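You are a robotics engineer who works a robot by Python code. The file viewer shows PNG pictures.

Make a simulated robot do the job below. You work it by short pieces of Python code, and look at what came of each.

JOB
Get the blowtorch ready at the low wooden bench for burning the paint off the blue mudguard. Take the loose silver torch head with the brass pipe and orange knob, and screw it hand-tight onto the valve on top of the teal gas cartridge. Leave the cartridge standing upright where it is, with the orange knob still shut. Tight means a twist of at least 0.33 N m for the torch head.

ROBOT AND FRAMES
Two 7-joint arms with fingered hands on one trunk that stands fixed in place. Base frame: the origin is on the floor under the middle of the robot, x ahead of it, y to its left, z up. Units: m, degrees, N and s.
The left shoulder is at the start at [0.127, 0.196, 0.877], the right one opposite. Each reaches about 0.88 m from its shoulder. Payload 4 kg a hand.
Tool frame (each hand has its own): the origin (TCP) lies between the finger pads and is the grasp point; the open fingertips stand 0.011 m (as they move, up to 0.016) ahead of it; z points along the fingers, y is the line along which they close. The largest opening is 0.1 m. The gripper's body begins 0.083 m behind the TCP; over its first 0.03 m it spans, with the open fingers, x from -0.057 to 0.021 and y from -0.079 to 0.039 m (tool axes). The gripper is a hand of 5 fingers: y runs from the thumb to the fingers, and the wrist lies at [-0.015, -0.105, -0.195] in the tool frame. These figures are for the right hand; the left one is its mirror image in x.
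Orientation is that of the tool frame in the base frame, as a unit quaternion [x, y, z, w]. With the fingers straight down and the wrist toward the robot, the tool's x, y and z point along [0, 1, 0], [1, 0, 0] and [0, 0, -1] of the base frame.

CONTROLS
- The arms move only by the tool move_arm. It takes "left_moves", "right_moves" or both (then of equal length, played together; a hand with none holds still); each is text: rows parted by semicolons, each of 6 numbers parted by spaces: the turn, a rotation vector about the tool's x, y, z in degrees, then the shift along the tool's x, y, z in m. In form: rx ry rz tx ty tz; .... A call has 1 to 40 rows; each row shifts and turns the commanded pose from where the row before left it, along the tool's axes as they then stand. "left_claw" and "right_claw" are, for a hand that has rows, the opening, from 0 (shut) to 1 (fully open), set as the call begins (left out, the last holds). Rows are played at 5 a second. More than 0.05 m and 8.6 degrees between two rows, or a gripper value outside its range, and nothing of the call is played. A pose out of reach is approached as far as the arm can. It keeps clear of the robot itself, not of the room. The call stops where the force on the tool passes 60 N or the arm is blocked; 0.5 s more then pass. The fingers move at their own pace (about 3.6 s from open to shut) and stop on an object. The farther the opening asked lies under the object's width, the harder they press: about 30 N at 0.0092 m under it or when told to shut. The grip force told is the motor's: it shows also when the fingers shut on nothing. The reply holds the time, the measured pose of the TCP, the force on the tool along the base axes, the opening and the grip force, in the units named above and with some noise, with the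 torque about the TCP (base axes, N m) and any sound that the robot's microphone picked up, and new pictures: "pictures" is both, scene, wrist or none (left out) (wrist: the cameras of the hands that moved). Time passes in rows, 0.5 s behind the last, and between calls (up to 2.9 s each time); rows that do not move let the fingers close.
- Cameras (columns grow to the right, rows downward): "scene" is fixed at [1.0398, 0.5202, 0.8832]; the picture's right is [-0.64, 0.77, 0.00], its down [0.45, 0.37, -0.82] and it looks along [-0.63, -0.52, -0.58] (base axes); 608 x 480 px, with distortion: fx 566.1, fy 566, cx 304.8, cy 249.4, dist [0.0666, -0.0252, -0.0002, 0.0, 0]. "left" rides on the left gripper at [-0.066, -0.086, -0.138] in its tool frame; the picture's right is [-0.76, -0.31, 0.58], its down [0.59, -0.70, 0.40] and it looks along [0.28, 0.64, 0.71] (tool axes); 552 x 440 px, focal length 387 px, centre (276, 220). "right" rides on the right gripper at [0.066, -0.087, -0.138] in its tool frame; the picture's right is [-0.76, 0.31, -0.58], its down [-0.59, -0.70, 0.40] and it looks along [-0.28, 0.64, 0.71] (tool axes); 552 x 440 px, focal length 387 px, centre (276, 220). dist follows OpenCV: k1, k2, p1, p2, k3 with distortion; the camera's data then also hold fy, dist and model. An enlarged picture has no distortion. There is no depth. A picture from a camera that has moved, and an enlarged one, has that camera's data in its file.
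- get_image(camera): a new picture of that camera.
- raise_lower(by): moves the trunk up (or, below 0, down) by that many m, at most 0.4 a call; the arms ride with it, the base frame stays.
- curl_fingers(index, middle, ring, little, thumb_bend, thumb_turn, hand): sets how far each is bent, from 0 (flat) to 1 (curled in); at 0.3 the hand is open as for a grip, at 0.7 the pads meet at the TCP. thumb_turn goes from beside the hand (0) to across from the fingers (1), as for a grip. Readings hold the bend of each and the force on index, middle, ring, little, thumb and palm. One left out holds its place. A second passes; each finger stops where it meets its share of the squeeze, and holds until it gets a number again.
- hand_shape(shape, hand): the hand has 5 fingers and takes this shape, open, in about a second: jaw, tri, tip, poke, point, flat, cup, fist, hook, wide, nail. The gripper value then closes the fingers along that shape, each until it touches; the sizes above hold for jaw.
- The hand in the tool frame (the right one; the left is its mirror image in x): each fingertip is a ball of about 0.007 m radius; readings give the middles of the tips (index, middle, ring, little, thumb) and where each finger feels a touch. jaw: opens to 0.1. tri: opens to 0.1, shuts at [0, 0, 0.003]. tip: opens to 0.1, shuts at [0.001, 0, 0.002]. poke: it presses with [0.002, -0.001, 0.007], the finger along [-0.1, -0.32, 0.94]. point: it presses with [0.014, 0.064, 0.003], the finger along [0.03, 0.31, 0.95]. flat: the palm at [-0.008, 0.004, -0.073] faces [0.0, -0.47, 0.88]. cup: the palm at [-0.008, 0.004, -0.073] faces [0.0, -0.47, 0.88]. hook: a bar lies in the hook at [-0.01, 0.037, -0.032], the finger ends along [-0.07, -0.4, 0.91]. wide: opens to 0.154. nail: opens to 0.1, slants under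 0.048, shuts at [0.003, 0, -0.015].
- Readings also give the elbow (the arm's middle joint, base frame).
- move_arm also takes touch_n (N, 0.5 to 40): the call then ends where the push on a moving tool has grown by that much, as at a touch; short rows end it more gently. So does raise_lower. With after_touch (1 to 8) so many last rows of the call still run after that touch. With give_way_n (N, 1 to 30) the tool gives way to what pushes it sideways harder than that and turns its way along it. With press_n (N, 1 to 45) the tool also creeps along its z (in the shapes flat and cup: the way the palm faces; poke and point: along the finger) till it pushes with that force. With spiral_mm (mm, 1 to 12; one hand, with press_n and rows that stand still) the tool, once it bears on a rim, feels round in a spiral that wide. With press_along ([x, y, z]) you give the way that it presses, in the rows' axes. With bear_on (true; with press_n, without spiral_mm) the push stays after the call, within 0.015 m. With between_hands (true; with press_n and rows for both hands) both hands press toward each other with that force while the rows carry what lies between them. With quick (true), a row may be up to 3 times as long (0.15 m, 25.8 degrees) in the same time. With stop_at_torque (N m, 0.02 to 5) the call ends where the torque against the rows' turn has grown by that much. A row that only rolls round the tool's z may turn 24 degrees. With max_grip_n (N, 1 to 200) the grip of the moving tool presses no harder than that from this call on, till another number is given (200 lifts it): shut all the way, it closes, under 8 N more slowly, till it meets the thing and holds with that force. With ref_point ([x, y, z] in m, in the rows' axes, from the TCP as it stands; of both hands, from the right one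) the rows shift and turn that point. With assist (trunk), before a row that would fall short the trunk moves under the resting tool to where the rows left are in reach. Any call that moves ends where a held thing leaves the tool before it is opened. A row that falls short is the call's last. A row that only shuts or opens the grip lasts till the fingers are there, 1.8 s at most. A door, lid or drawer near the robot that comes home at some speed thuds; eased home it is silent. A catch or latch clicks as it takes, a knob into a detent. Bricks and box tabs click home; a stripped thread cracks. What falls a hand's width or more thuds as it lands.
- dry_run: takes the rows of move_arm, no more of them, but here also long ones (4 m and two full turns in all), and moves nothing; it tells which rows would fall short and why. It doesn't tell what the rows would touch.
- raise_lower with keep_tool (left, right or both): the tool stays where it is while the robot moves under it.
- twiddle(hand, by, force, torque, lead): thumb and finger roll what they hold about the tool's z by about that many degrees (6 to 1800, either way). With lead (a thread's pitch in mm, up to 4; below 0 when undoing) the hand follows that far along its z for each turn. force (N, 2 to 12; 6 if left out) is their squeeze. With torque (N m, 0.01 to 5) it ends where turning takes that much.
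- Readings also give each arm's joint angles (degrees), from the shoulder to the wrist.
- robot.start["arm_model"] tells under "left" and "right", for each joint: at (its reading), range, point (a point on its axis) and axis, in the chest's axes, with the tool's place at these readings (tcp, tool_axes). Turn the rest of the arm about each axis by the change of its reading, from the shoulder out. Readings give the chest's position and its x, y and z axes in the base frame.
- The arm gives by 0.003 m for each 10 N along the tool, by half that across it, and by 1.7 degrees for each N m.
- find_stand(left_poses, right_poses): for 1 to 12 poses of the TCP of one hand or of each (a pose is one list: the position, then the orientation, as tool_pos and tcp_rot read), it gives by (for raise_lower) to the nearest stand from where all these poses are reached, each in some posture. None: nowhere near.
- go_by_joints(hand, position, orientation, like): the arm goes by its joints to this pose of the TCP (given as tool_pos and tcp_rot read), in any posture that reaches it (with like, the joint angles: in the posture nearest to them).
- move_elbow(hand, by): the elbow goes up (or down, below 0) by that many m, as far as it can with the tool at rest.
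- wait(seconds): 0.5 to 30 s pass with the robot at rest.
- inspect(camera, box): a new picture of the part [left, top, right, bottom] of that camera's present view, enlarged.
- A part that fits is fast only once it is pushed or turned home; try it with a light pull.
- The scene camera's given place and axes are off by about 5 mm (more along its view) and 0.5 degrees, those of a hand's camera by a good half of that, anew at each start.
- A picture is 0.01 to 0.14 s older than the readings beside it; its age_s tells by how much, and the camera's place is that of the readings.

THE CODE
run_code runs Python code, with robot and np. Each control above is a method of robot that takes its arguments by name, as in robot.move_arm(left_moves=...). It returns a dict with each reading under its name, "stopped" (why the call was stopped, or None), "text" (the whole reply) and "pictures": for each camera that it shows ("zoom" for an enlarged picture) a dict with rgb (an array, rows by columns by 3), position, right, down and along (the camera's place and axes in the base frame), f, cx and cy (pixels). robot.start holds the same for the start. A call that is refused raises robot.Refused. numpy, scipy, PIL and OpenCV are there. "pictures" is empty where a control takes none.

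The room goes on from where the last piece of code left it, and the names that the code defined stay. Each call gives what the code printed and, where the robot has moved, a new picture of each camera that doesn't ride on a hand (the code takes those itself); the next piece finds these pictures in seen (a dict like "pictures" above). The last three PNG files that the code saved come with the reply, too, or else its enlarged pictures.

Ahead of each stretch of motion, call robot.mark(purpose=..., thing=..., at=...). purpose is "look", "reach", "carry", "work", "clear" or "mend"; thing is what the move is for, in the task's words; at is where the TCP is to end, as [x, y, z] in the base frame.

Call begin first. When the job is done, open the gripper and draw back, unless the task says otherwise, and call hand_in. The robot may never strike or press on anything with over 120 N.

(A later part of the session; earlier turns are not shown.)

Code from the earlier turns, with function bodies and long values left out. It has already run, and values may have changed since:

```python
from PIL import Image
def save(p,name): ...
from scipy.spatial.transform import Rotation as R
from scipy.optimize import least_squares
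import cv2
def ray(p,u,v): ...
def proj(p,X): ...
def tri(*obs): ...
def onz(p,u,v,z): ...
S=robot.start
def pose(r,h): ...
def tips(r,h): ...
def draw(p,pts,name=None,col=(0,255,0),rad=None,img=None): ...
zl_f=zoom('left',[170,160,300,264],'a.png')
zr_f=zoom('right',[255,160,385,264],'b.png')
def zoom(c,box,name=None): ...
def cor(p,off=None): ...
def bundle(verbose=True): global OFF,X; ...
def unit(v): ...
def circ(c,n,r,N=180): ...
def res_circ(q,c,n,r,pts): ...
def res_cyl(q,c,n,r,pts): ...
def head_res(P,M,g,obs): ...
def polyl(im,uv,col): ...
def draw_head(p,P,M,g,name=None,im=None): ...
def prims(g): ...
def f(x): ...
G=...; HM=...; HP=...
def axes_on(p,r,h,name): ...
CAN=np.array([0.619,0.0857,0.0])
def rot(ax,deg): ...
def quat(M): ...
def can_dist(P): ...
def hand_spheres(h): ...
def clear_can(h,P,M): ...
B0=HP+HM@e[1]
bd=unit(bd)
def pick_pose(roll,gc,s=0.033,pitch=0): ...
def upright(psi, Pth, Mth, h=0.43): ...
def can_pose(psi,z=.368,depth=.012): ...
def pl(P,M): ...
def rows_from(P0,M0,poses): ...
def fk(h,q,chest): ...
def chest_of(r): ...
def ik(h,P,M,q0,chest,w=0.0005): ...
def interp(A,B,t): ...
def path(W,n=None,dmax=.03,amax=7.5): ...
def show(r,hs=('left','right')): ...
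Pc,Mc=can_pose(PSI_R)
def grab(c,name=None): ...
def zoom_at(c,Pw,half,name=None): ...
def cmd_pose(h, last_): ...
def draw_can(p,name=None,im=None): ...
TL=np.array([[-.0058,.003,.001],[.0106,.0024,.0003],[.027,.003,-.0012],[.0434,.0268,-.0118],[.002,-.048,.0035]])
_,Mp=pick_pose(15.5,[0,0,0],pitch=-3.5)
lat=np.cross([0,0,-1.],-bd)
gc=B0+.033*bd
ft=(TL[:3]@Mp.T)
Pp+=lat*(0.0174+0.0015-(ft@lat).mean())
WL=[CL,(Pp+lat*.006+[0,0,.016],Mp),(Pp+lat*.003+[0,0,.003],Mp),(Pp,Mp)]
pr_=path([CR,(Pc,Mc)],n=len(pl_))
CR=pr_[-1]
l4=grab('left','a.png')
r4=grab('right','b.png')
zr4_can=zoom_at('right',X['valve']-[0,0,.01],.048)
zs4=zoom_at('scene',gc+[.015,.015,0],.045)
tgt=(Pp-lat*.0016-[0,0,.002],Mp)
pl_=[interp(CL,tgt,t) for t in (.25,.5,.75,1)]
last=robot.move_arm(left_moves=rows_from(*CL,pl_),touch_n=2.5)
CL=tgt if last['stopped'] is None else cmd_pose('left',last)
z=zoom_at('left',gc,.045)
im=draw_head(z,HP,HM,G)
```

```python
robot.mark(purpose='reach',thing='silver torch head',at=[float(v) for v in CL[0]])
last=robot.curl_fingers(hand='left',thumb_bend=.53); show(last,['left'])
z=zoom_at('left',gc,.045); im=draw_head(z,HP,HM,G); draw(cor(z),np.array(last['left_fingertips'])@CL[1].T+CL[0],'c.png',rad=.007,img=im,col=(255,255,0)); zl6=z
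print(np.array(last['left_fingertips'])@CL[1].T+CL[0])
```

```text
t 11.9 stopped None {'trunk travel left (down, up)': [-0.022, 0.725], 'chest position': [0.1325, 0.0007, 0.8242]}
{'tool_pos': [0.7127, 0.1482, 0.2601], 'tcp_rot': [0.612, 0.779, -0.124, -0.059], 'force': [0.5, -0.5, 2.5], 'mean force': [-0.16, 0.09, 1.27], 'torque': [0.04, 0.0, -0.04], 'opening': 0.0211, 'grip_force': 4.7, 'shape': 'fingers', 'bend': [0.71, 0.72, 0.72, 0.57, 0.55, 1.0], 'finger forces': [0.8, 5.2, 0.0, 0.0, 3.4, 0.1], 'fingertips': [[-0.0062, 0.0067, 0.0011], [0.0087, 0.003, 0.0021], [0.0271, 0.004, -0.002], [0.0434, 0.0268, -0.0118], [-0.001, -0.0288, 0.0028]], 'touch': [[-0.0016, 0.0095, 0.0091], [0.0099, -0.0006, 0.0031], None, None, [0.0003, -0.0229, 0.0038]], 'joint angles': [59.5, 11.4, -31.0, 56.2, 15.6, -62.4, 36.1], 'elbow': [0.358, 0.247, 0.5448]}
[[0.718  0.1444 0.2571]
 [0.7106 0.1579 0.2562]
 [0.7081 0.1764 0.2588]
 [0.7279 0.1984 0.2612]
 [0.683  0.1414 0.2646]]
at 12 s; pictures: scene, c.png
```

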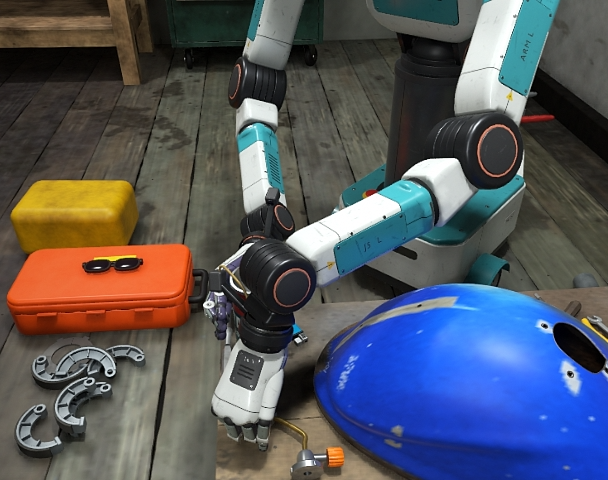

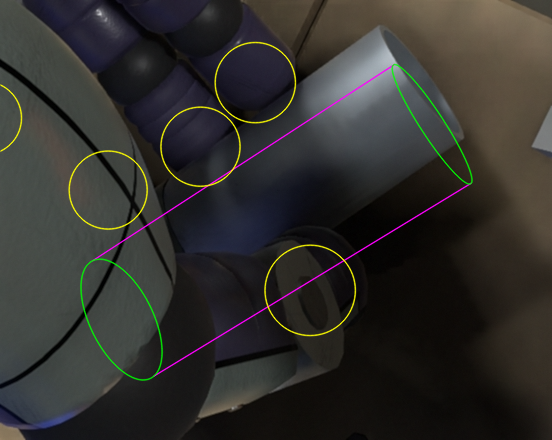

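```python
last=robot.curl_fingers(hand='left',index=.86,middle=.86,ring=.82,thumb_bend=.68); show(last,['left'])
z=zoom_at('left',gc,.045); im=draw_head(z,HP,HM,G); draw(cor(z),np.array(last['left_fingertips'])@CL[1].T+CL[0],'c.png',rad=.007,img=im,col=(255,255,0)); zl6=z
print(np.array(last['left_fingertips'])@CL[1].T+CL[0])
zs6=zoom_at('scene',HP+HM@[0,0,.03],.06); draw_head(zs6,HP,HM,G,'b.png')
```

```text
t 13.2 stopped None {'trunk travel left (down, up)': [-0.022, 0.725], 'chest position': [0.1326, 0.0007, 0.8241]}
{'tool_pos': [0.7105, 0.1488, 0.2589], 'tcp_rot': [0.611, 0.779, -0.125, -0.06], 'force': [-1.1, -1.0, 0.7], 'mean force': [0.22, -0.08, 0.86], 'torque': [-0.02, 0.01, 0.03], 'opening': 0.016, 'grip_force': 26.5, 'shape': 'fingers', 'bend': [0.76, 0.77, 0.82, 0.57, 0.7, 1.0], 'finger forces': [11.8, 15.0, 0.1, 0.1, 26.5, 0.0], 'fingertips': [[-0.0041, -0.0036, -0.0031], [0.0095, -0.0042, -0.005], [0.0237, -0.0137, -0.0167], [0.0434, 0.0268, -0.0118], [0.0012, -0.0312, 0.0066]], 'touch': [[-0.006, -0.0073, -0.001], [0.0098, -0.0083, -0.0024], None, None, [0.0008, -0.027, 0.0044]], 'joint angles': [59.4, 11.3, -31.0, 56.0, 15.7, -62.3, 36.1], 'elbow': [0.358, 0.2484, 0.5481]}
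[[0.7088 0.1447 0.2638]
 [0.7054 0.1579 0.2649]
 [0.6959 0.171  0.2779]
 [0.7279 0.1984 0.2612]
 [0.6793 0.1426 0.2615]]
at 13 s; pictures: scene, c.png, b.png
```

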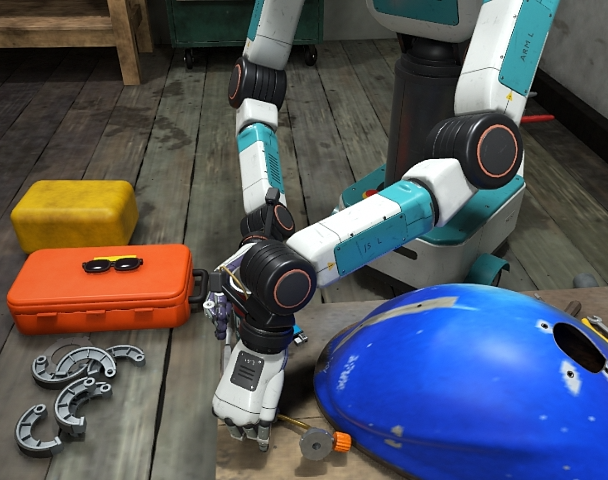

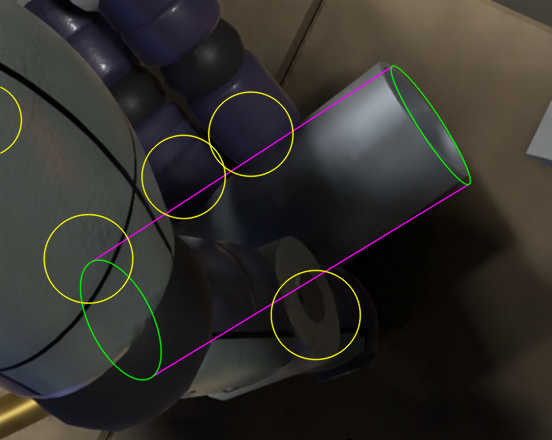

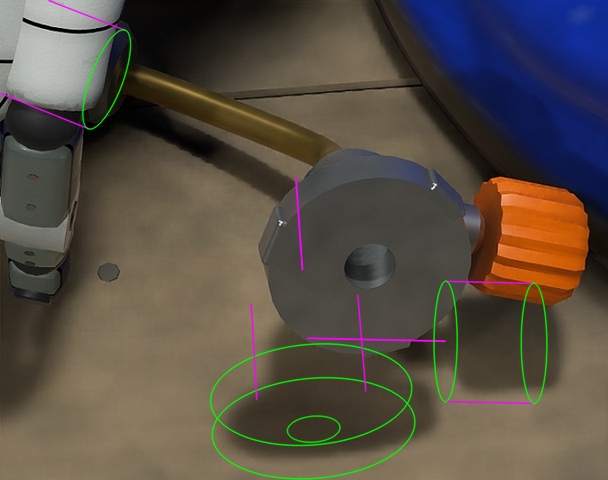

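```python
tgt=(CL[0]+lat*.008+[0,0,.04],CL[1])
pl_=path([CL,tgt],n=9)
robot.mark(purpose='carry',thing='silver torch head',at=[float(v) for v in tgt[0]])
last=robot.move_arm(left_moves=rows_from(*CL,pl_),right_moves='; '.join(['0 0 0 0 0 0']*9),right_claw=0.0); show(last)
CL=tgt
zl7=zoom_at('left',CL[0]+CL[1]@[-.01,-.018,0],.045,'c.png')
zs7=zoom_at('scene',HP+HM@[0,0,.03]+[0,0,.05],.06,'b.png')
zr7=zoom_at('right',X['valve']-[0,0,.01],.048); draw_can(zr7,'a.png')
```

```text
t 15.5 stopped None {"left joints allow a turn about the tool's z of": [60.0, -60.0], "right joints allow a turn about the tool's z of": [10.0, -50.0], 'trunk travel left (down, up)': [-0.022, 0.725], 'chest position': [0.1327, 0.0008, 0.8241]}
{'tool_pos': [0.7186, 0.1504, 0.2987], 'tcp_rot': [0.61, 0.78, -0.125, -0.059], 'force': [-0.3, -0.8, -1.1], 'torque': [-0.09, 0.0, -0.02], 'opening': 0.0161, 'grip_force': 28.2, 'shape': 'fingers', 'bend': [0.75, 0.75, 0.82, 0.57, 0.7, 1.0], 'finger forces': [9.5, 18.9, 0.0, 0.1, 28.2, 0.0], 'fingertips': [[-0.0046, -0.0013, -0.0017], [0.0101, -0.0001, -0.0032], [0.0248, -0.0131, -0.0161], [0.0434, 0.0268, -0.0118], [0.0041, -0.0283, 0.0056]], 'touch': [[-0.0058, -0.0051, -0.0007], [0.0108, -0.0038, -0.0008], None, None, [0.0047, -0.0249, 0.0049]], 'joint angles': [60.3, 12.7, -30.0, 62.0, 16.5, -68.6, 36.0], 'elbow': [0.362, 0.2581, 0.5492]}
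{'tool_pos': [0.6241, 0.0953, 0.3672], 'tcp_rot': [0.585, 0.398, 0.586, -0.394], 'force': [0.3, 0.0, 0.3], 'torque': [-0.06, -0.1, 0.04], 'opening': 0.0594, 'grip_force': 30.1, 'shape': 'jaw', 'bend': [0.45, 0.5, 0.49, 0.48, 0.46, 0.99], 'finger forces': [18.2, 6.3, 3.6, 2.5, 28.6, 0.0], 'fingertips': [[0.0062, 0.0374, 0.0041], [-0.0107, 0.0326, 0.0027], [-0.0267, 0.0335, 0.0], [-0.0429, 0.0362, -0.0132], [0.0, -0.0385, 0.0028]], 'touch': [[0.0069, 0.0305, -0.0166], [-0.0117, 0.0277, 0.0016], [-0.0281, 0.0288, -0.0026], [-0.0444, 0.0293, -0.0185], [0.0001, -0.0345, -0.0006]], 'joint angles': [41.1, 13.2, -56.9, 70.6, 61.1, 26.6, 52.7], 'elbow': [0.2555, -0.2493, 0.4898]}
at 16 s; pictures: scene, c.png, b.png, a.png
```

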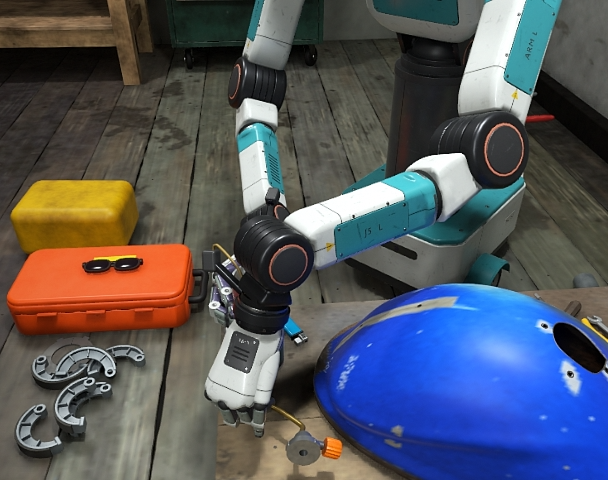

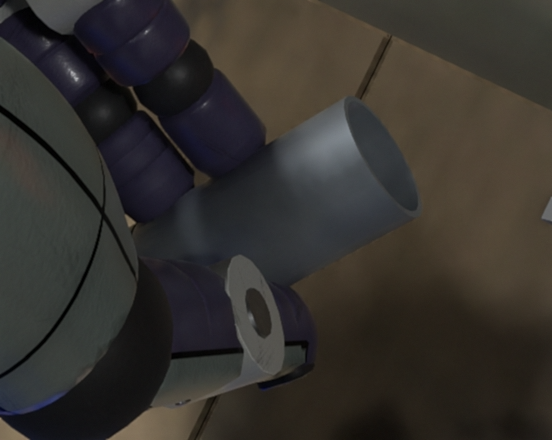

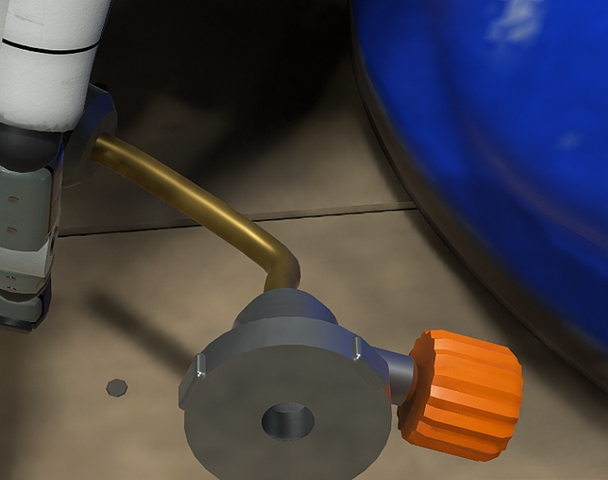

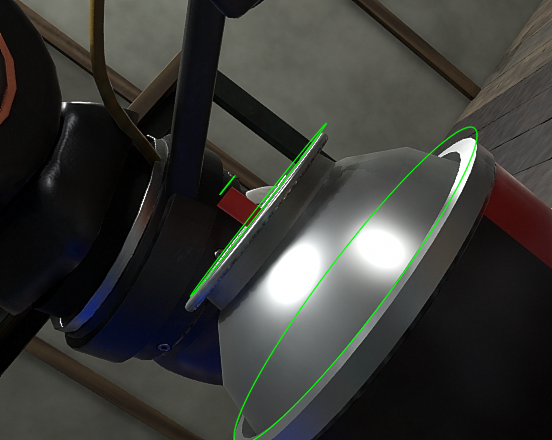

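```python
def fit_head(obs,P0,M0_,extra=None):
    def f(x):
        M=R.from_rotvec(x[3:]).as_matrix()@M0_; r_=head_res(x[:3],M,G,obs)/.0003
        return r_ if extra is None else np.r_[r_,extra(x[:3],M)]
    s=least_squares(f,np.r_[P0,0,0,0],x_scale=[.001]*3+[.02]*3,loss='soft_l1')
    C=np.sqrt(np.diag(np.linalg.pinv(s.jac.T@s.jac))); print('cost',round(s.cost,1),len(s.fun),'sd',C[:3],np.degrees(C[3:]))
    return s.x[:3],R.from_rotvec(s.x[3:]).as_matrix()@M0_
OBS7=[(zs7,'hole',[(262,422),(314,422),(288,402),(288,442)]),
(zs7,'f0',[(288,345),(240,354),(205,376),(184,420),(192,457),(210,477),(370,473),(388,445),(391,412),(356,361),(325,349)]),
(zs7,'f1',[(285,317),(245,324),(215,340),(325,323),(350,334)]),
(zs7,'knob',[(430,331),(500,343),(410,445),(485,461)]),
(zl7,'bur',[(340,101),(270,142),(200,187),(410,221),(350,253),(295,283)]),
(zl7,'b1',[(352,97),(380,114),(405,155),(418,200),(412,214),(380,192),(352,142),(346,110)])]
Q=rot(bd,28); Q=Q if (Q@(HP-gc))[2]>(HP-gc)[2] else Q.T
HP7,HM7=fit_head(OBS7,gc+Q@(HP-gc)+[0,0,.025],Q@HM)
print(HP7,HM7[:,2]); Pth=CL[1].T@(HP7-CL[0]); Mth=CL[1].T@HM7; print('in tool',Pth,Mth[:,2]); e=prims(G)['bur']; print('burner in tool',Pth+Mth@(e[1]+.03*e[2]),Mth@e[2])
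draw_head(zs7,HP7,HM7,G,'a.png');draw_head(zl7,HP7,HM7,G,'b.png')
ch=chest_of(last); q=np.array(last['left_joint angles']); cur=CL
seq=[('lift',(CL[0]+[0.02,0,.15],CL[1]))]+[(psi,upright(psi,Pth,Mth)) for psi in (-60,-40,-30,-20,-10,0,-30,-60,-90,-110,-120,-130)]
for n,T in seq:
    for t in np.linspace(.1,1,10): q,ep,er=ik('left',*interp(cur,T,t),q,ch)
    cur=T; print(n,q.round(0),round(ep,4),round(er,1),fk('left',q,ch)[2][3],fk('left',q,ch)[2][5],T[0])
```

```text
cost 23.6 38 sd [0.0003 0.0002 0.0004] [0.75   0.5018 0.141 ]
[0.7356 0.2675 0.3184] [-0.7446 -0.65   -0.1521]
in tool [ 0.1074  0.0369 -0.0365] [-0.4389 -0.8009  0.4074]
burner in tool [ 0.0034 -0.0145  0.0048] [-0.9984 -0.0559  0.0062]
lift [ 68.  15. -27.  77.  20. -90.  36.] 0.0 0.0 [0.3945 0.2735 0.585 ] [0.6835 0.1662 0.6642] [0.7382 0.151  0.4496]
-60 [ 37. -13.  27.  97.  61. -73.  78.] 0.0 0.0 [0.24   0.1356 0.4886] [0.5234 0.277  0.5198] [0.6848 0.1247 0.5216]
-40 [ 28. -23.  27. 109.  51. -58.  81.] 0.0 0.0 [0.1881 0.0755 0.4954] [0.4637 0.2328 0.5198] [0.6675 0.1448 0.5216]
-30 [ 21. -23.  20. 113.  46. -43.  88.] 0.0 0.0 [0.1517 0.0722 0.4944] [0.4405 0.2036 0.5198] [0.6565 0.1524 0.5216]
-20 [ 16. -23.  12. 116.  33. -30. 101.] 0.0 0.0 [0.1221 0.0688 0.497 ] [0.4227 0.1708 0.5198] [0.6444 0.1579 0.5216]
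-10 [ 12. -23.   5. 117.   3. -19. 130.] 0.0 0.0 [0.1011 0.0654 0.501 ] [0.411  0.1355 0.5198] [0.6315 0.1612 0.5216]
0 [ 10. -23.  -1. 117. -41. -19. 172.] 0.0018 1.4 [0.0893 0.0626 0.5042] [0.4042 0.1051 0.5225] [0.6182 0.1622 0.5216]
-30 [ 19.  19. -13. 113.  -2. -21. 172.] 0.0 0.0 [0.1395 0.3015 0.4875] [0.4405 0.2036 0.5199] [0.6565 0.1524 0.5216]
-60 [ 57.  52. -60.  97.  35.   7. 172.] 0.0 0.0 [0.2797 0.4528 0.6246] [0.5233 0.277  0.5199] [0.6848 0.1247 0.5216]
-90 [ 114.   33. -147.   76.   66.   55.  172.] 0.0078 5.2 [0.4453 0.3705 0.7761] [0.6106 0.2907 0.5161] [0.6955 0.0865 0.5216]
-110 [ 111.   28. -147.   68.   56.   63.  172.] 0.0246 15.9 [0.4589 0.3411 0.7636] [0.639  0.2723 0.5104] [0.6912 0.0603 0.5216]
-120 [ 110.   25. -147.   63.   50.   68.  172.] 0.0325 20.5 [0.4648 0.3247 0.757 ] [0.656  0.2625 0.5103] [0.6857 0.0482 0.5216]
-130 [ 109.   21. -147.   57.   44.   75.  172.] 0.0399 24.3 [0.4705 0.306  0.75  ] [0.6762 0.251  0.5136] [0.6781 0.0372 0.5216]
at 16 s; pictures: a.png, b.png
```

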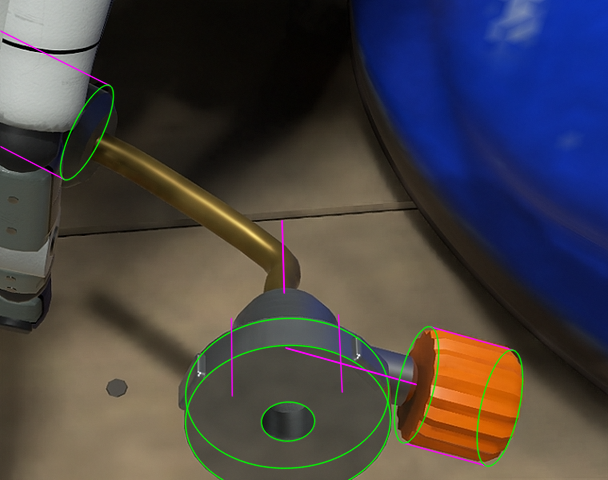

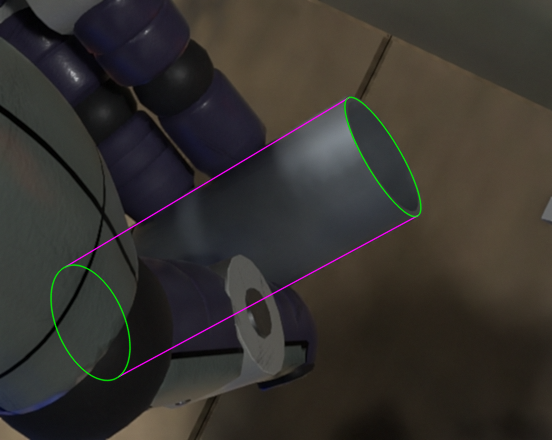

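```python
def head_spheres(Pth,Mth):
    pr=prims(G); L=[]
    for p in circ(np.array([0,0,.003]),[0,0,1],.016,8): L.append((p,.005))
    L+=[(np.array([0,0,.02]),.014),(pr['knob'][1]+.009*pr['knob'][2],.014),(np.array([0,0,.055]),.012)]
    for t in (0,.03,.055): L.append((pr['bur'][1]+t*pr['bur'][2],.014))
    return np.array([l[0] for l in L])@Mth.T+Pth,np.array([l[1] for l in L])
def mud_h(P):
    P=np.atleast_2d(P); d=P[:,:2]-[.475,.42]; u=d@unit([-.27,.96]); v=d@unit([.96,.27])
    return .25+.2*np.sqrt(np.clip(1-(u/.29)**2-(v/.18)**2,0,1))
gx,gy=np.meshgrid(np.arange(.25,.72,.01),np.arange(.1,.72,.01)); MUD=np.c_[gx.ravel(),gy.ravel(),mud_h(np.c_[gx.ravel(),gy.ravel()])]; MUD=MUD[MUD[:,2]>.251]
from scipy.spatial import cKDTree
MT=cKDTree(MUD); print(mud_h([[.522,.2826],[.5404,.2092]]))
FING=np.array([[x,y,z] for x in(-.006,.011,.027,.044) for y,z in((.035,-.07),(.04,-.035),(.02,-.01))])
def right_sph():
    C,r,n=hand_spheres('right'); F=np.array([[-x,y,z] for x in(-.006,.011) for y,z in((.035,-.07),(.048,-.035),(.038,0))]+[[0,-.04,0],[0,-.042,-.025]])
    return np.r_[C,F]@CR[1].T+CR[0],np.r_[r,[.012]*len(F)]
def check(T,head=True):
    C,r,n=hand_spheres('left'); C=np.r_[C,FING]@T[1].T+T[0]; r=np.r_[r,[.012]*len(FING)]
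    H,rh=head_spheres(Pth,Mth); H=H@T[1].T+T[0]
    RC,rr=right_sph(); A=np.r_[C,H] if head else C; ra=np.r_[r,rh] if head else r
    return np.array([(can_dist(C)-r).min(),(can_dist(H)-rh).min(),(MT.query(A)[0]-ra).min(),(np.linalg.norm(A[:,None]-RC[None],axis=2)-ra[:,None]-rr[None]).min()]).round(3)
PSI0=-28
T1=upright(PSI0,Pth,Mth,h=.465)
W=[CL,(CL[0]+[.015,0.005,.07],interp(CL,T1,.08)[1]),(np.array([.725,.165,.50]),interp(CL,T1,.55)[1]),T1]
pl_=path(W,dmax=.02,amax=6.5); q=np.array(last['left_joint angles'])
for T in pl_:
    q,ep,er=ik('left',*T,q,ch); print(T[0],T[0]+T[1]@Pth,check(T),q.round(0),round(ep,4))
turn=[upright(p,Pth,Mth) for p in np.arange(PSI0,-131,-8.5)]
print(len(pl_),robot.dry_run(left_moves=rows_from(*CL,pl_+turn))['text'])
print([check(T) for T in turn[::3]])
```

```text
[0.423  0.3796]
[0.7199 0.1514 0.3059] [0.7364 0.2683 0.3235] [0.045 0.05  0.038 0.048] [ 60.  13. -30.  63.  17. -69.  36.] 0.0
[0.7233 0.1523 0.3184] [0.7378 0.2698 0.3336] [0.051 0.054 0.04  0.051] [ 61.  13. -29.  65.  18. -71.  37.] 0.0
[0.7283 0.1537 0.3373] [0.7392 0.272  0.3482] [0.056 0.06  0.044 0.051] [ 61.  14. -27.  67.  19. -73.  38.] 0.0
[0.7321 0.1551 0.3564] [0.739  0.2741 0.3619] [0.062 0.065 0.048 0.054] [ 61.  15. -25.  69.  21. -75.  39.] 0.0
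[0.7332 0.1564 0.3758] [0.7353 0.2757 0.3737] [0.069 0.067 0.049 0.057] [ 60.  15. -23.  73.  23. -76.  40.] 0.0
[0.733  0.1579 0.395 ] [0.7287 0.2765 0.3825] [0.08  0.069 0.046 0.063] [ 59.  16. -19.  76.  26. -77.  42.] 0.0
[0.7325 0.1592 0.4114] [0.7215 0.2756 0.3878] [0.09  0.071 0.044 0.072] [ 58.  16. -16.  79.  29. -78.  45.] 0.0
[0.732  0.1603 0.4254] [0.7143 0.2733 0.3911] [0.099 0.073 0.041 0.08 ] [ 56.  16. -12.  81.  31. -78.  48.] 0.0
[0.7314 0.1614 0.4379] [0.7073 0.2694 0.3934] [0.107 0.075 0.038 0.087] [ 54.  16.  -9.  84.  33. -77.  50.] 0.0
[0.7307 0.1623 0.4494] [0.7005 0.2641 0.3951] [0.11  0.074 0.038 0.089] [ 52.  15.  -6.  86.  35. -77.  53.] 0.0
[0.7298 0.1631 0.4602] [0.694  0.2575 0.3967] [0.107 0.074 0.038 0.091] [ 51.  15.  -3.  88.  36. -76.  56.] 0.0
[0.7289 0.1638 0.4704] [0.6879 0.2497 0.3985] [0.105 0.075 0.04  0.095] [ 49.  13.   0.  90.  38. -75.  59.] 0.0
[0.7279 0.1644 0.4802] [0.6821 0.2408 0.4008] [0.102 0.076 0.043 0.098] [ 47.  12.   3.  92.  38. -74.  63.] 0.0
[0.7267 0.1648 0.4897] [0.6767 0.2308 0.4037] [0.1   0.069 0.049 0.088] [ 45.  10.   5.  95.  39. -72.  66.] 0.0
[0.7252 0.165  0.4988] [0.6716 0.2198 0.4074] [0.098 0.059 0.057 0.076] [ 43.   8.   8.  97.  38. -71.  70.] 0.0
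[0.7228 0.1649 0.5076] [0.6663 0.2079 0.4118] [0.096 0.044 0.067 0.066] [ 42.   5.  10. 100.  38. -70.  74.] 0.0
[0.7186 0.1644 0.5159] [0.6605 0.1951 0.4163] [0.094 0.029 0.077 0.057] [ 40.   3.  12. 102.  37. -68.  77.] 0.0
[0.7129 0.1637 0.5235] [0.6546 0.1817 0.421 ] [0.091 0.014 0.083 0.052] [ 38.  -0.  13. 105.  37. -66.  80.] 0.0
[0.7062 0.1628 0.5304] [0.6486 0.1678 0.426 ] [0.088 0.005 0.091 0.048] [ 36.  -3.  15. 108.  37. -64.  83.] 0.0
[0.6986 0.1617 0.5366] [0.6428 0.1537 0.4314] [ 0.084 -0.001  0.099  0.047] [ 33.  -7.  17. 110.  37. -62.  85.] 0.0
[0.6904 0.1604 0.542 ] [0.6373 0.1395 0.4372] [ 0.081 -0.003  0.099  0.051] [ 31. -11.  18. 112.  37. -59.  87.] 0.0
[0.6817 0.1589 0.5467] [0.6322 0.1255 0.4435] [0.077 0.001 0.098 0.059] [ 29. -14.  19. 114.  37. -57.  89.] 0.0
[0.6728 0.1573 0.5508] [0.6274 0.1117 0.4502] [0.07  0.011 0.099 0.065] [ 27. -18.  19. 116.  37. -53.  91.] 0.0
[0.6635 0.1555 0.554 ] [0.623  0.0984 0.4574] [0.064 0.017 0.1   0.072] [ 25. -23.  20. 118.  38. -50.  92.] 0.0
[0.6573 0.1543 0.5558] [0.6203 0.0899 0.4624] [0.061 0.024 0.102 0.077] [ 22. -23.  18. 119.  37. -46.  96.] 0.0
[0.6542 0.1536 0.5566] [0.619  0.0857 0.465 ] [0.059 0.029 0.103 0.08 ] [ 21. -23.  17. 119.  37. -44.  98.] 0.0
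26 left hand would fall short: row 39 (row 39: the arm is stretched; short by 0.012 m and 9.0 degrees; no clear posture reaches the last pose from here; it does with the tool turned by [24.0, -12.0, 13.0] degrees about the base axes; with assist the robot looks for a place from which the rows are in reach)
left fingertips at the last pose, as now bent (base frame): [[0.683, 0.038, 0.524], [0.672, 0.045, 0.517], [0.666, 0.067, 0.515], [0.655, 0.048, 0.476], [0.668, 0.052, 0.545]]
[array([ 0.034, -0.003,  0.075,  0.047]), array([ 0.034, -0.003,  0.045,  0.047]), array([ 0.034, -0.003,  0.054,  0.047]), array([ 0.034, -0.003,  0.103,  0.047]), array([ 0.034, -0.003,  0.121,  0.047])]
at 16 s; pictures: scene
```

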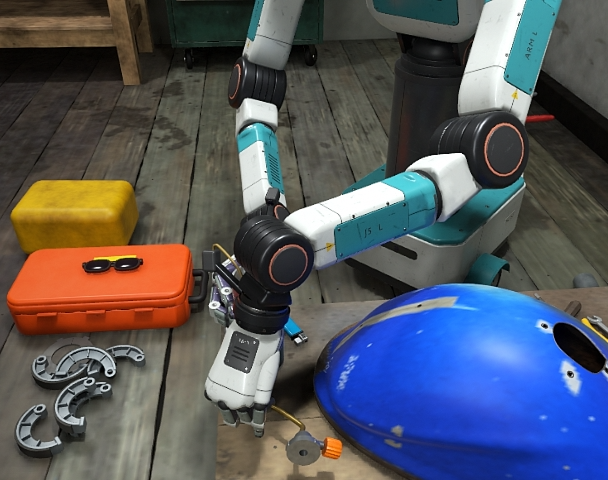

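```python
T1=upright(PSI0,Pth,Mth,h=.46)
def sock(T): return (T[0]+T[1]@Pth,T[1])
def unsock(T): return (T[0]-T[1]@Pth,T[1])
W=[sock(CL),(np.array([.74,.27,.39]),interp(CL,T1,.12)[1]),(np.array([.69,.21,.465]),interp(CL,T1,.58)[1]),(np.array([.635,.112,.474]),interp(CL,T1,.94)[1]),sock(T1)]
pl_=[unsock(T) for T in path(W,dmax=.018,amax=6.5)]
cs=np.array([check(T) for T in pl_]); print(len(pl_),cs.min(0))
turn=[upright(p,Pth,Mth) for p in np.arange(PSI0,-121,-9)]
d=robot.dry_run(left_moves=rows_from(*CL,pl_+turn))['text']; print(d)
assert cs.min()>.015 and d.startswith('every')
robot.mark(purpose='carry',thing='silver torch head',at=[float(v) for v in T1[0]])
last=robot.move_arm(left_moves=rows_from(*CL,pl_)); show(last); CL=pl_[-1]
zl8=zoom_at('left',CL[0]+CL[1]@[-.01,-.018,0],.045); draw_head(zl8,CL[0]+CL[1]@Pth,CL[1]@Mth,G,'c.png')
zs8=zoom_at('scene',X['valve']+[0,0,.03],.065,'b.png')
zr8=zoom_at('right',X['valve']+[0,0,.025],.055,'a.png')
```

```text
26 [0.047 0.024 0.038 0.048]
every row is in reach
left fingertips at the last pose, as now bent (base frame): [[0.691, 0.052, 0.523], [0.679, 0.056, 0.516], [0.668, 0.077, 0.514], [0.661, 0.056, 0.476], [0.673, 0.063, 0.545]]
t 21.2 stopped None {"left joints allow a turn about the tool's z of": [30.0, -160.0], 'trunk travel left (down, up)': [-0.022, 0.725], 'chest position': [0.1326, 0.0008, 0.8241]}
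{'tool_pos': [0.6548, 0.1527, 0.5506], 'tcp_rot': [-0.157, 0.521, -0.59, 0.596], 'force': [0.7, -0.1, -0.4], 'torque': [0.03, -0.02, -0.04], 'opening': 0.0139, 'grip_force': 21.9, 'shape': 'fingers', 'bend': [0.77, 0.74, 0.82, 0.57, 0.7, 1.0], 'finger forces': [7.7, 14.2, 0.6, 0.1, 21.4, 0.0], 'fingertips': [[-0.0046, -0.0048, -0.003], [0.0109, 0.0002, -0.0013], [0.025, -0.0132, -0.0172], [0.0434, 0.0268, -0.0118], [0.0084, -0.0289, 0.0048]], 'touch': [[-0.0024, -0.007, 0.001], [0.012, -0.0029, -0.0006], [0.0292, -0.0109, -0.0108], None, [0.0074, -0.0252, 0.0051]], 'joint angles': [17.4, 1.6, -0.9, 118.5, 20.4, -30.3, 135.8], 'elbow': [0.1288, 0.2058, 0.473]}
{'tool_pos': [0.6238, 0.0953, 0.3674], 'tcp_rot': [0.587, 0.396, 0.586, -0.394], 'force': [-0.5, -0.3, 1.1], 'torque': [-0.01, 0.03, -0.01], 'opening': 0.054, 'grip_force': 30.1, 'shape': 'jaw', 'bend': [0.45, 0.49, 0.49, 0.48, 0.49, 1.0], 'finger forces': [19.0, 8.2, 5.0, 5.3, 37.3, 0.0], 'fingertips': [[0.0062, 0.0374, 0.0041], [-0.0112, 0.0331, 0.004], [-0.0267, 0.0335, 0.0], [-0.0429, 0.0362, -0.0132], [-0.0005, -0.037, 0.004]], 'touch': [[0.007, 0.0305, -0.0139], [-0.0112, 0.0298, 0.0022], [-0.0267, 0.0296, -0.0036], [-0.0439, 0.0298, -0.0196], [0.0004, -0.035, -0.0011]], 'joint angles': [40.9, 13.2, -56.7, 70.7, 61.3, 26.5, 52.5], 'elbow': [0.2549, -0.2491, 0.493]}
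at 21 s; pictures: scene, c.png, b.png, a.png
```

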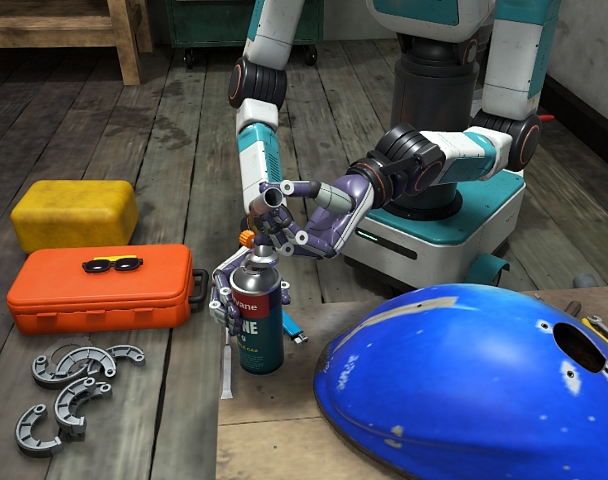

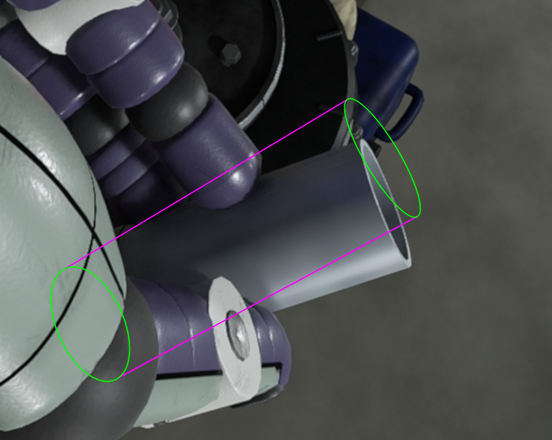

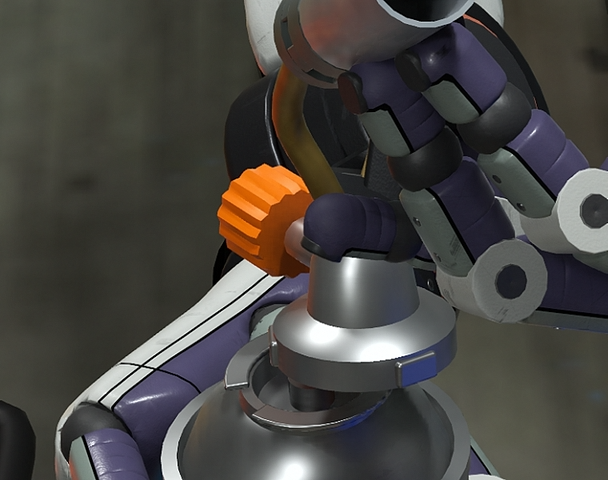

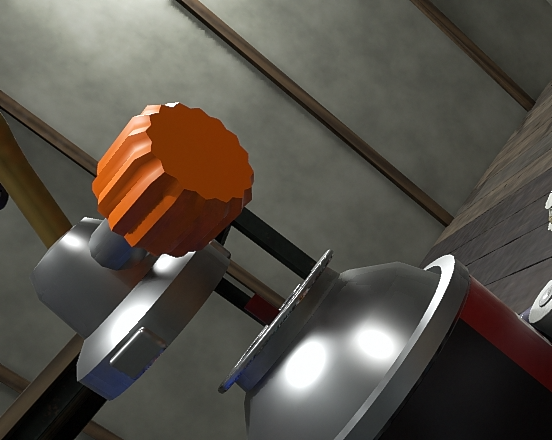

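```python
OBS8=[(zs8,'f0',[(290,377),(330,389),(370,391),(400,387),(450,365)]),
(zs8,'f1',[(272,333),(285,347),(320,360),(370,362),(420,351),(448,334),(456,317),(440,297),(290,303)]),
(zr8,'f0',[(229,256),(108,400),(195,310),(172,340)]),
(zr8,'f1',[(77,376),(85,348),(125,308),(190,254)]),
(zr8,'knob',[(145,106),(97,172),(185,256),(235,215)]),
(zs8,'knob',[(280,167),(290,276)]),
(zl8,'bur',[(350,143),(270,172),(400,270),(290,305)]),
(zl8,'b1',[(362,139),(380,160),(403,220),(411,262),(390,240),(365,180)])]
HP8,HM8=fit_head(OBS8,CL[0]+CL[1]@Pth+[.008,.01,-.01],CL[1]@Mth)
print(HP8,HM8[:,2]); Pth8=CL[1].T@(HP8-CL[0]); Mth8=CL[1].T@HM8; print('in tool',Pth8,Mth8[:,2]); e=prims(G)['bur']; print('burner in tool',Pth8+Mth8@(e[1]+.03*e[2]),Mth8@e[2])
draw_can(zs8,'a.png',draw_head(zs8,HP8,HM8,G));draw_can(zr8,'b.png',draw_head(zr8,HP8,HM8,G));
r8=zoom('right',[0,0,300,400]);draw_head(r8,HP8,HM8,G,'c.png')
```

```text
cost 41.5 38 sd [0.0003 0.0002 0.0001] [0.2509 0.5897 0.7358]
[0.6209 0.1055 0.4474] [-0.1331 -0.1446  0.9805]
in tool [ 0.0953  0.0531 -0.0486] [-0.2733 -0.8944  0.3541]
burner in tool [ 0.0074 -0.0149  0.0045] [-0.9647 -0.1676  0.2033]
at 21 s; pictures: a.png, b.png, c.png
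```

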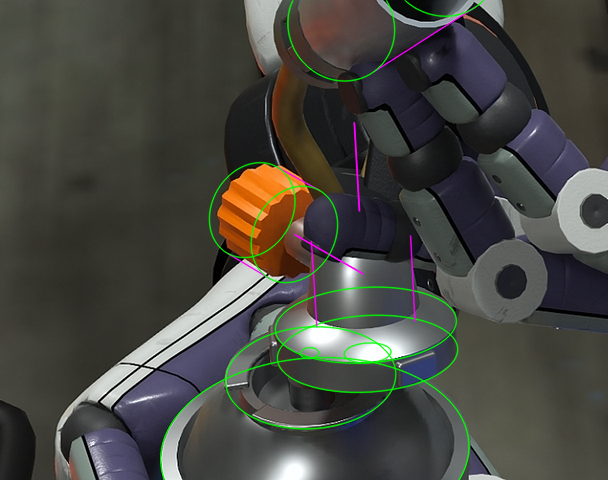

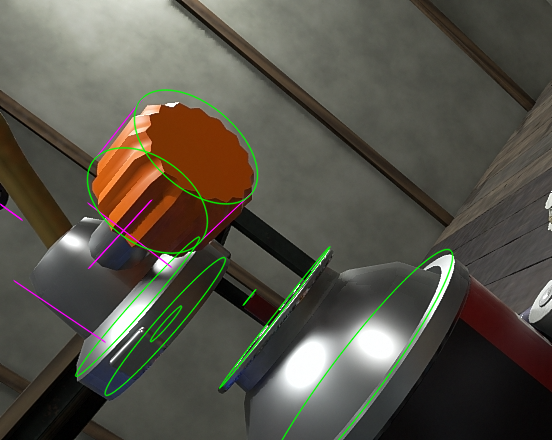

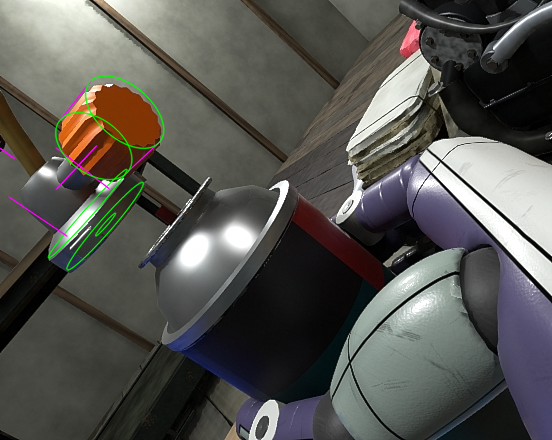

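```python
Pth,Mth=Pth8,Mth8
def align(CLc,Pth,Mth,target,axis=(0,0,1.)):
    a=CLc[1]@Mth[:,2]; w=np.cross(a,unit(axis)); Q=R.from_rotvec(unit(w)*np.arcsin(np.linalg.norm(w))).as_matrix(); M=Q@CLc[1]
    return np.array(target)-M@Pth,M
T2=align(CL,Pth,Mth,CAN+[0,0.0005,.443]); print(np.degrees(np.arctan2(T2[1][1,2],T2[1][0,2])))
pl_=[unsock(T) for T in path([sock(CL),(CAN+[0,.006,.447],interp(CL,T2,.75)[1]),sock(T2)],n=7)]
print([check(T) for T in pl_])
robot.mark(purpose='carry',thing='silver torch head',at=[float(v) for v in T2[0]])
last=robot.move_arm(left_moves=rows_from(*CL,pl_)); show(last,['left']); CL=pl_[-1]
def look3(overlay=True):
    global zl,zs,zr
    zl=zoom_at('left',CL[0]+CL[1]@[-.01,-.018,0],.045); zs=zoom_at('scene',X['valve']+[0,0,.008],.05); zr=zoom_at('right',X['valve']+[0,0,.008],.042)
    P_,M_=CL[0]+CL[1]@Pth,CL[1]@Mth
    draw_head(zl,P_,M_,G,'c.png')
    if overlay: draw_can(zs,'b.png',draw_head(zs,P_,M_,G));draw_can(zr,'a.png',draw_head(zr,P_,M_,G))
    else: save(zs,'b.png');save(zr,'a.png')
look3(False)
```

```text
-23.51641744652196
[array([0.055, 0.007, 0.099, 0.065]), array([0.053, 0.007, 0.1  , 0.065]), array([0.05 , 0.007, 0.099, 0.064]), array([0.047, 0.008, 0.098, 0.064]), array([0.044, 0.01 , 0.098, 0.063]), array([0.04 , 0.01 , 0.096, 0.061]), array([0.038, 0.01 , 0.094, 0.059])]
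t 23.8 stopped None {"left joints allow a turn about the tool's z of": [30.0, -150.0], 'trunk travel left (down, up)': [-0.022, 0.725], 'chest position': [0.1325, 0.0008, 0.8243]}
{'tool_pos': [0.6646, 0.1489, 0.5338], 'tcp_rot': [0.237, -0.517, 0.614, -0.547], 'force': [0.6, 0.1, -0.7], 'torque': [0.06, -0.02, -0.03], 'opening': 0.0136, 'grip_force': 23.8, 'shape': 'fingers', 'bend': [0.75, 0.74, 0.82, 0.57, 0.7, 1.0], 'finger forces': [11.7, 13.2, 1.0, 0.0, 22.0, 0.0], 'fingertips': [[-0.0057, -0.0002, -0.001], [0.0116, 0.0005, -0.0011], [0.025, -0.0132, -0.0172], [0.0434, 0.0268, -0.0118], [0.0009, -0.0258, 0.0059]], 'touch': [[-0.0052, -0.0036, 0.0015], [0.0106, -0.0027, 0.0], [0.0279, -0.0155, -0.009], None, [0.0015, -0.0221, 0.0065]], 'joint angles': [19.6, 0.6, -0.7, 117.2, 20.2, -37.3, 144.4], 'elbow': [0.1408, 0.1994, 0.4717]}
at 24 s; pictures: scene, c.png, b.png, a.png
```

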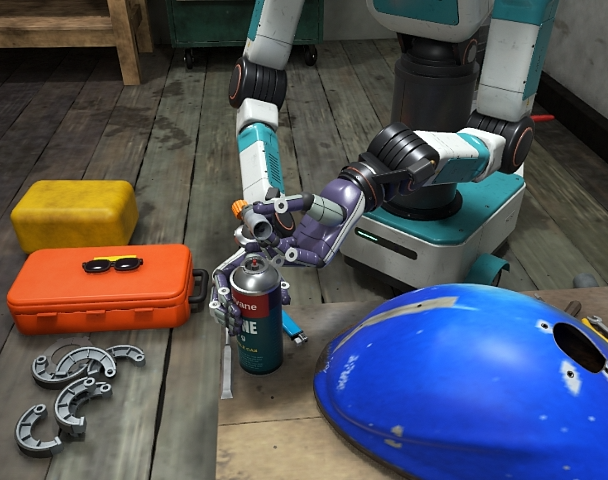

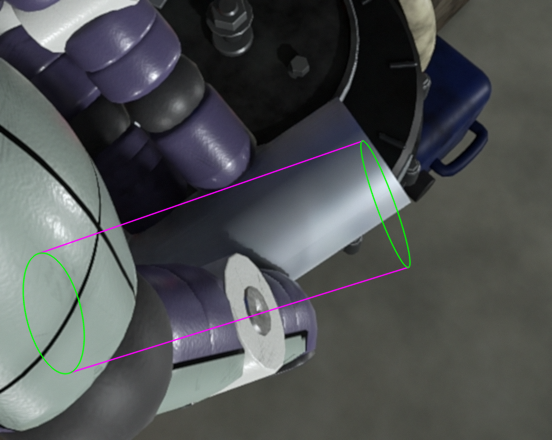

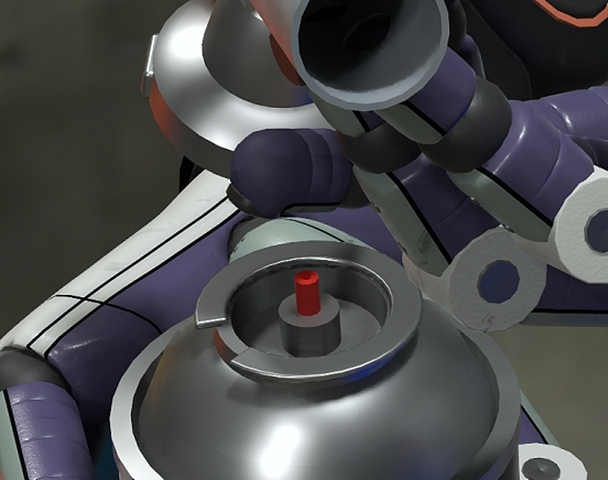

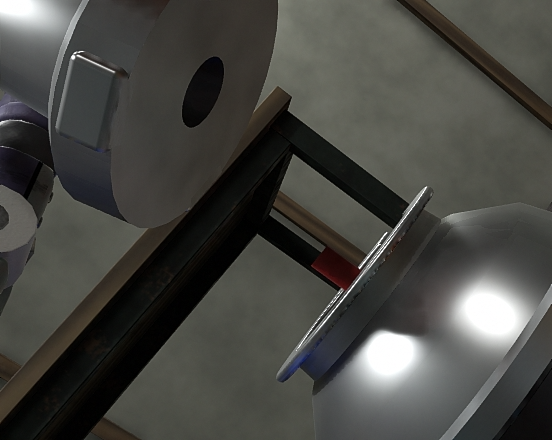

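```python
zl9,zs9,zr9=zl,zs,zr
ims=[]
for i in range(4):
    z=zoom_at('left',CL[0]+CL[1]@[-.01,-.018,0],.045); ims.append(cv2.resize(draw_head(z,CL[0]+CL[1]@Pth,CL[1]@Mth,G),None,fx=.6,fy=.6))
    last=robot.wait(seconds=0.5); print(last['time'],last['left_bend'],last['left_finger forces'],last['left_fingertips'][:2],last['left_fingertips'][4],last['left_grip_force'])
Image.fromarray(np.vstack([np.hstack(ims[:2]),np.hstack(ims[2:])])).save('a.png'); grab('right','b.png')
```

```text
24.3 [0.75, 0.74, 0.82, 0.57, 0.7, 1.0] [11.7, 13.3, 0.9, 0.1, 22.1, 0.1] [[-0.0057, -0.0002, -0.001], [0.0116, 0.0005, -0.0011]] [0.0009, -0.0258, 0.0059] 23.6
24.9 [0.75, 0.74, 0.82, 0.57, 0.7, 1.0] [11.7, 13.2, 0.9, 0.1, 21.9, 0.0] [[-0.0057, -0.0002, -0.001], [0.0116, 0.0005, -0.0011]] [0.0009, -0.0258, 0.0059] 24.0
25.4 [0.75, 0.74, 0.82, 0.57, 0.7, 1.0] [11.6, 13.2, 0.9, 0.0, 22.1, 0.0] [[-0.0057, -0.0002, -0.001], [0.0116, 0.0005, -0.0011]] [0.0009, -0.0258, 0.0059] 23.7
25.9 [0.75, 0.74, 0.82, 0.57, 0.7, 1.0] [11.7, 13.4, 0.9, 0.0, 22.1, 0.0] [[-0.0057, -0.0002, -0.001], [0.0116, 0.0005, -0.0011]] [0.0009, -0.0258, 0.0059] 24.2
at 26 s; pictures: scene, a.png, b.png
```

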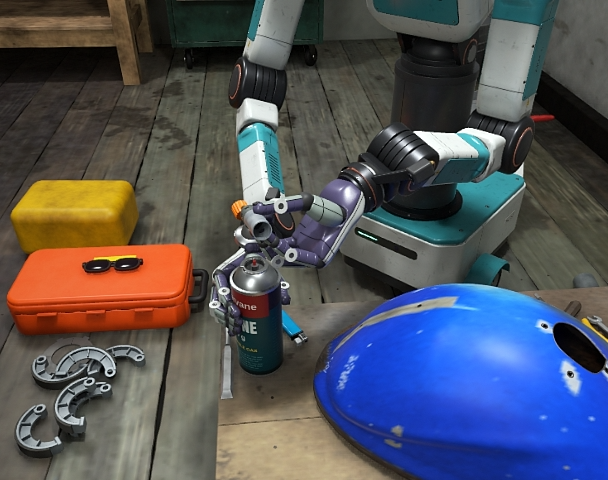

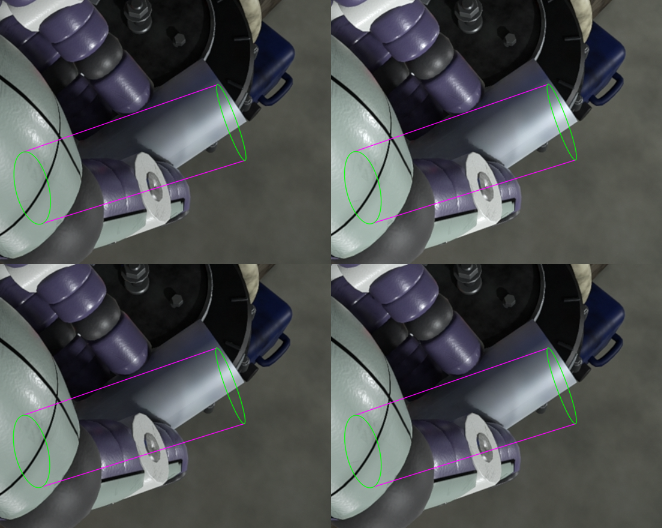

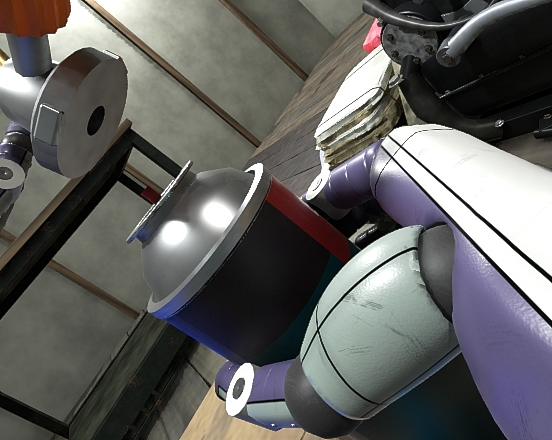

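```python
zr9b=zoom('right',[0,0,250,200],'a.png'); zs9b=zoom_at('scene',X['valve']+[0,0,.05],.075,'b.png')
OBS9=[(zr9,'hole',[(215,56),(224,72),(214,105),(193,128),(183,112),(194,75)]),
(zr9,'f0',[(277,10),(271,70),(245,137),(200,196),(150,228),(122,217),(110,160),(135,70),(175,10)]),
(zr9,'f1',[(49,150),(55,80),(88,10),(60,183)]),
(zs9,'f0',[(150,105),(165,138),(195,163),(225,175)]),
(zs9,'f1',[(156,80),(175,113),(205,134),(235,141),(165,25)]),
(zl9,'bur',[(330,102),(260,147),(400,209),(300,270)]),
(zl9,'b1',[(338,99),(380,160),(409,203)])]
HP9,HM9=fit_head(OBS9,CL[0]+CL[1]@Pth+[-.01,-.02,.02],CL[1]@rot([0,0,1],-15)@Mth)
print(HP9,HM9[:,2]); Pth9=CL[1].T@(HP9-CL[0]); Mth9=CL[1].T@HM9; print('in tool',Pth9,Mth9[:,2]); e=prims(G)['bur']; print('burner in tool',Pth9+Mth9@(e[1]+.03*e[2]),Mth9@e[2])
draw_head(zr9b,HP9,HM9,G,'a.png');draw_head(zs9b,HP9,HM9,G,'b.png');draw_head(zl9,HP9,HM9,G,'c.png')
```

```text
cost 25.0 35 sd [0.0002 0.0002 0.0001] [0.6046 0.6297 1.4299]
[0.6088 0.0693 0.4602] [0.056  0.2522 0.9661]
in tool [ 0.109   0.0311 -0.045 ] [-0.5116 -0.8066  0.296 ]
burner in tool [ 0.0059 -0.0134  0.0056] [-0.9711  0.0944  0.2192]
at 26 s; pictures: a.png, b.png, c.png
```

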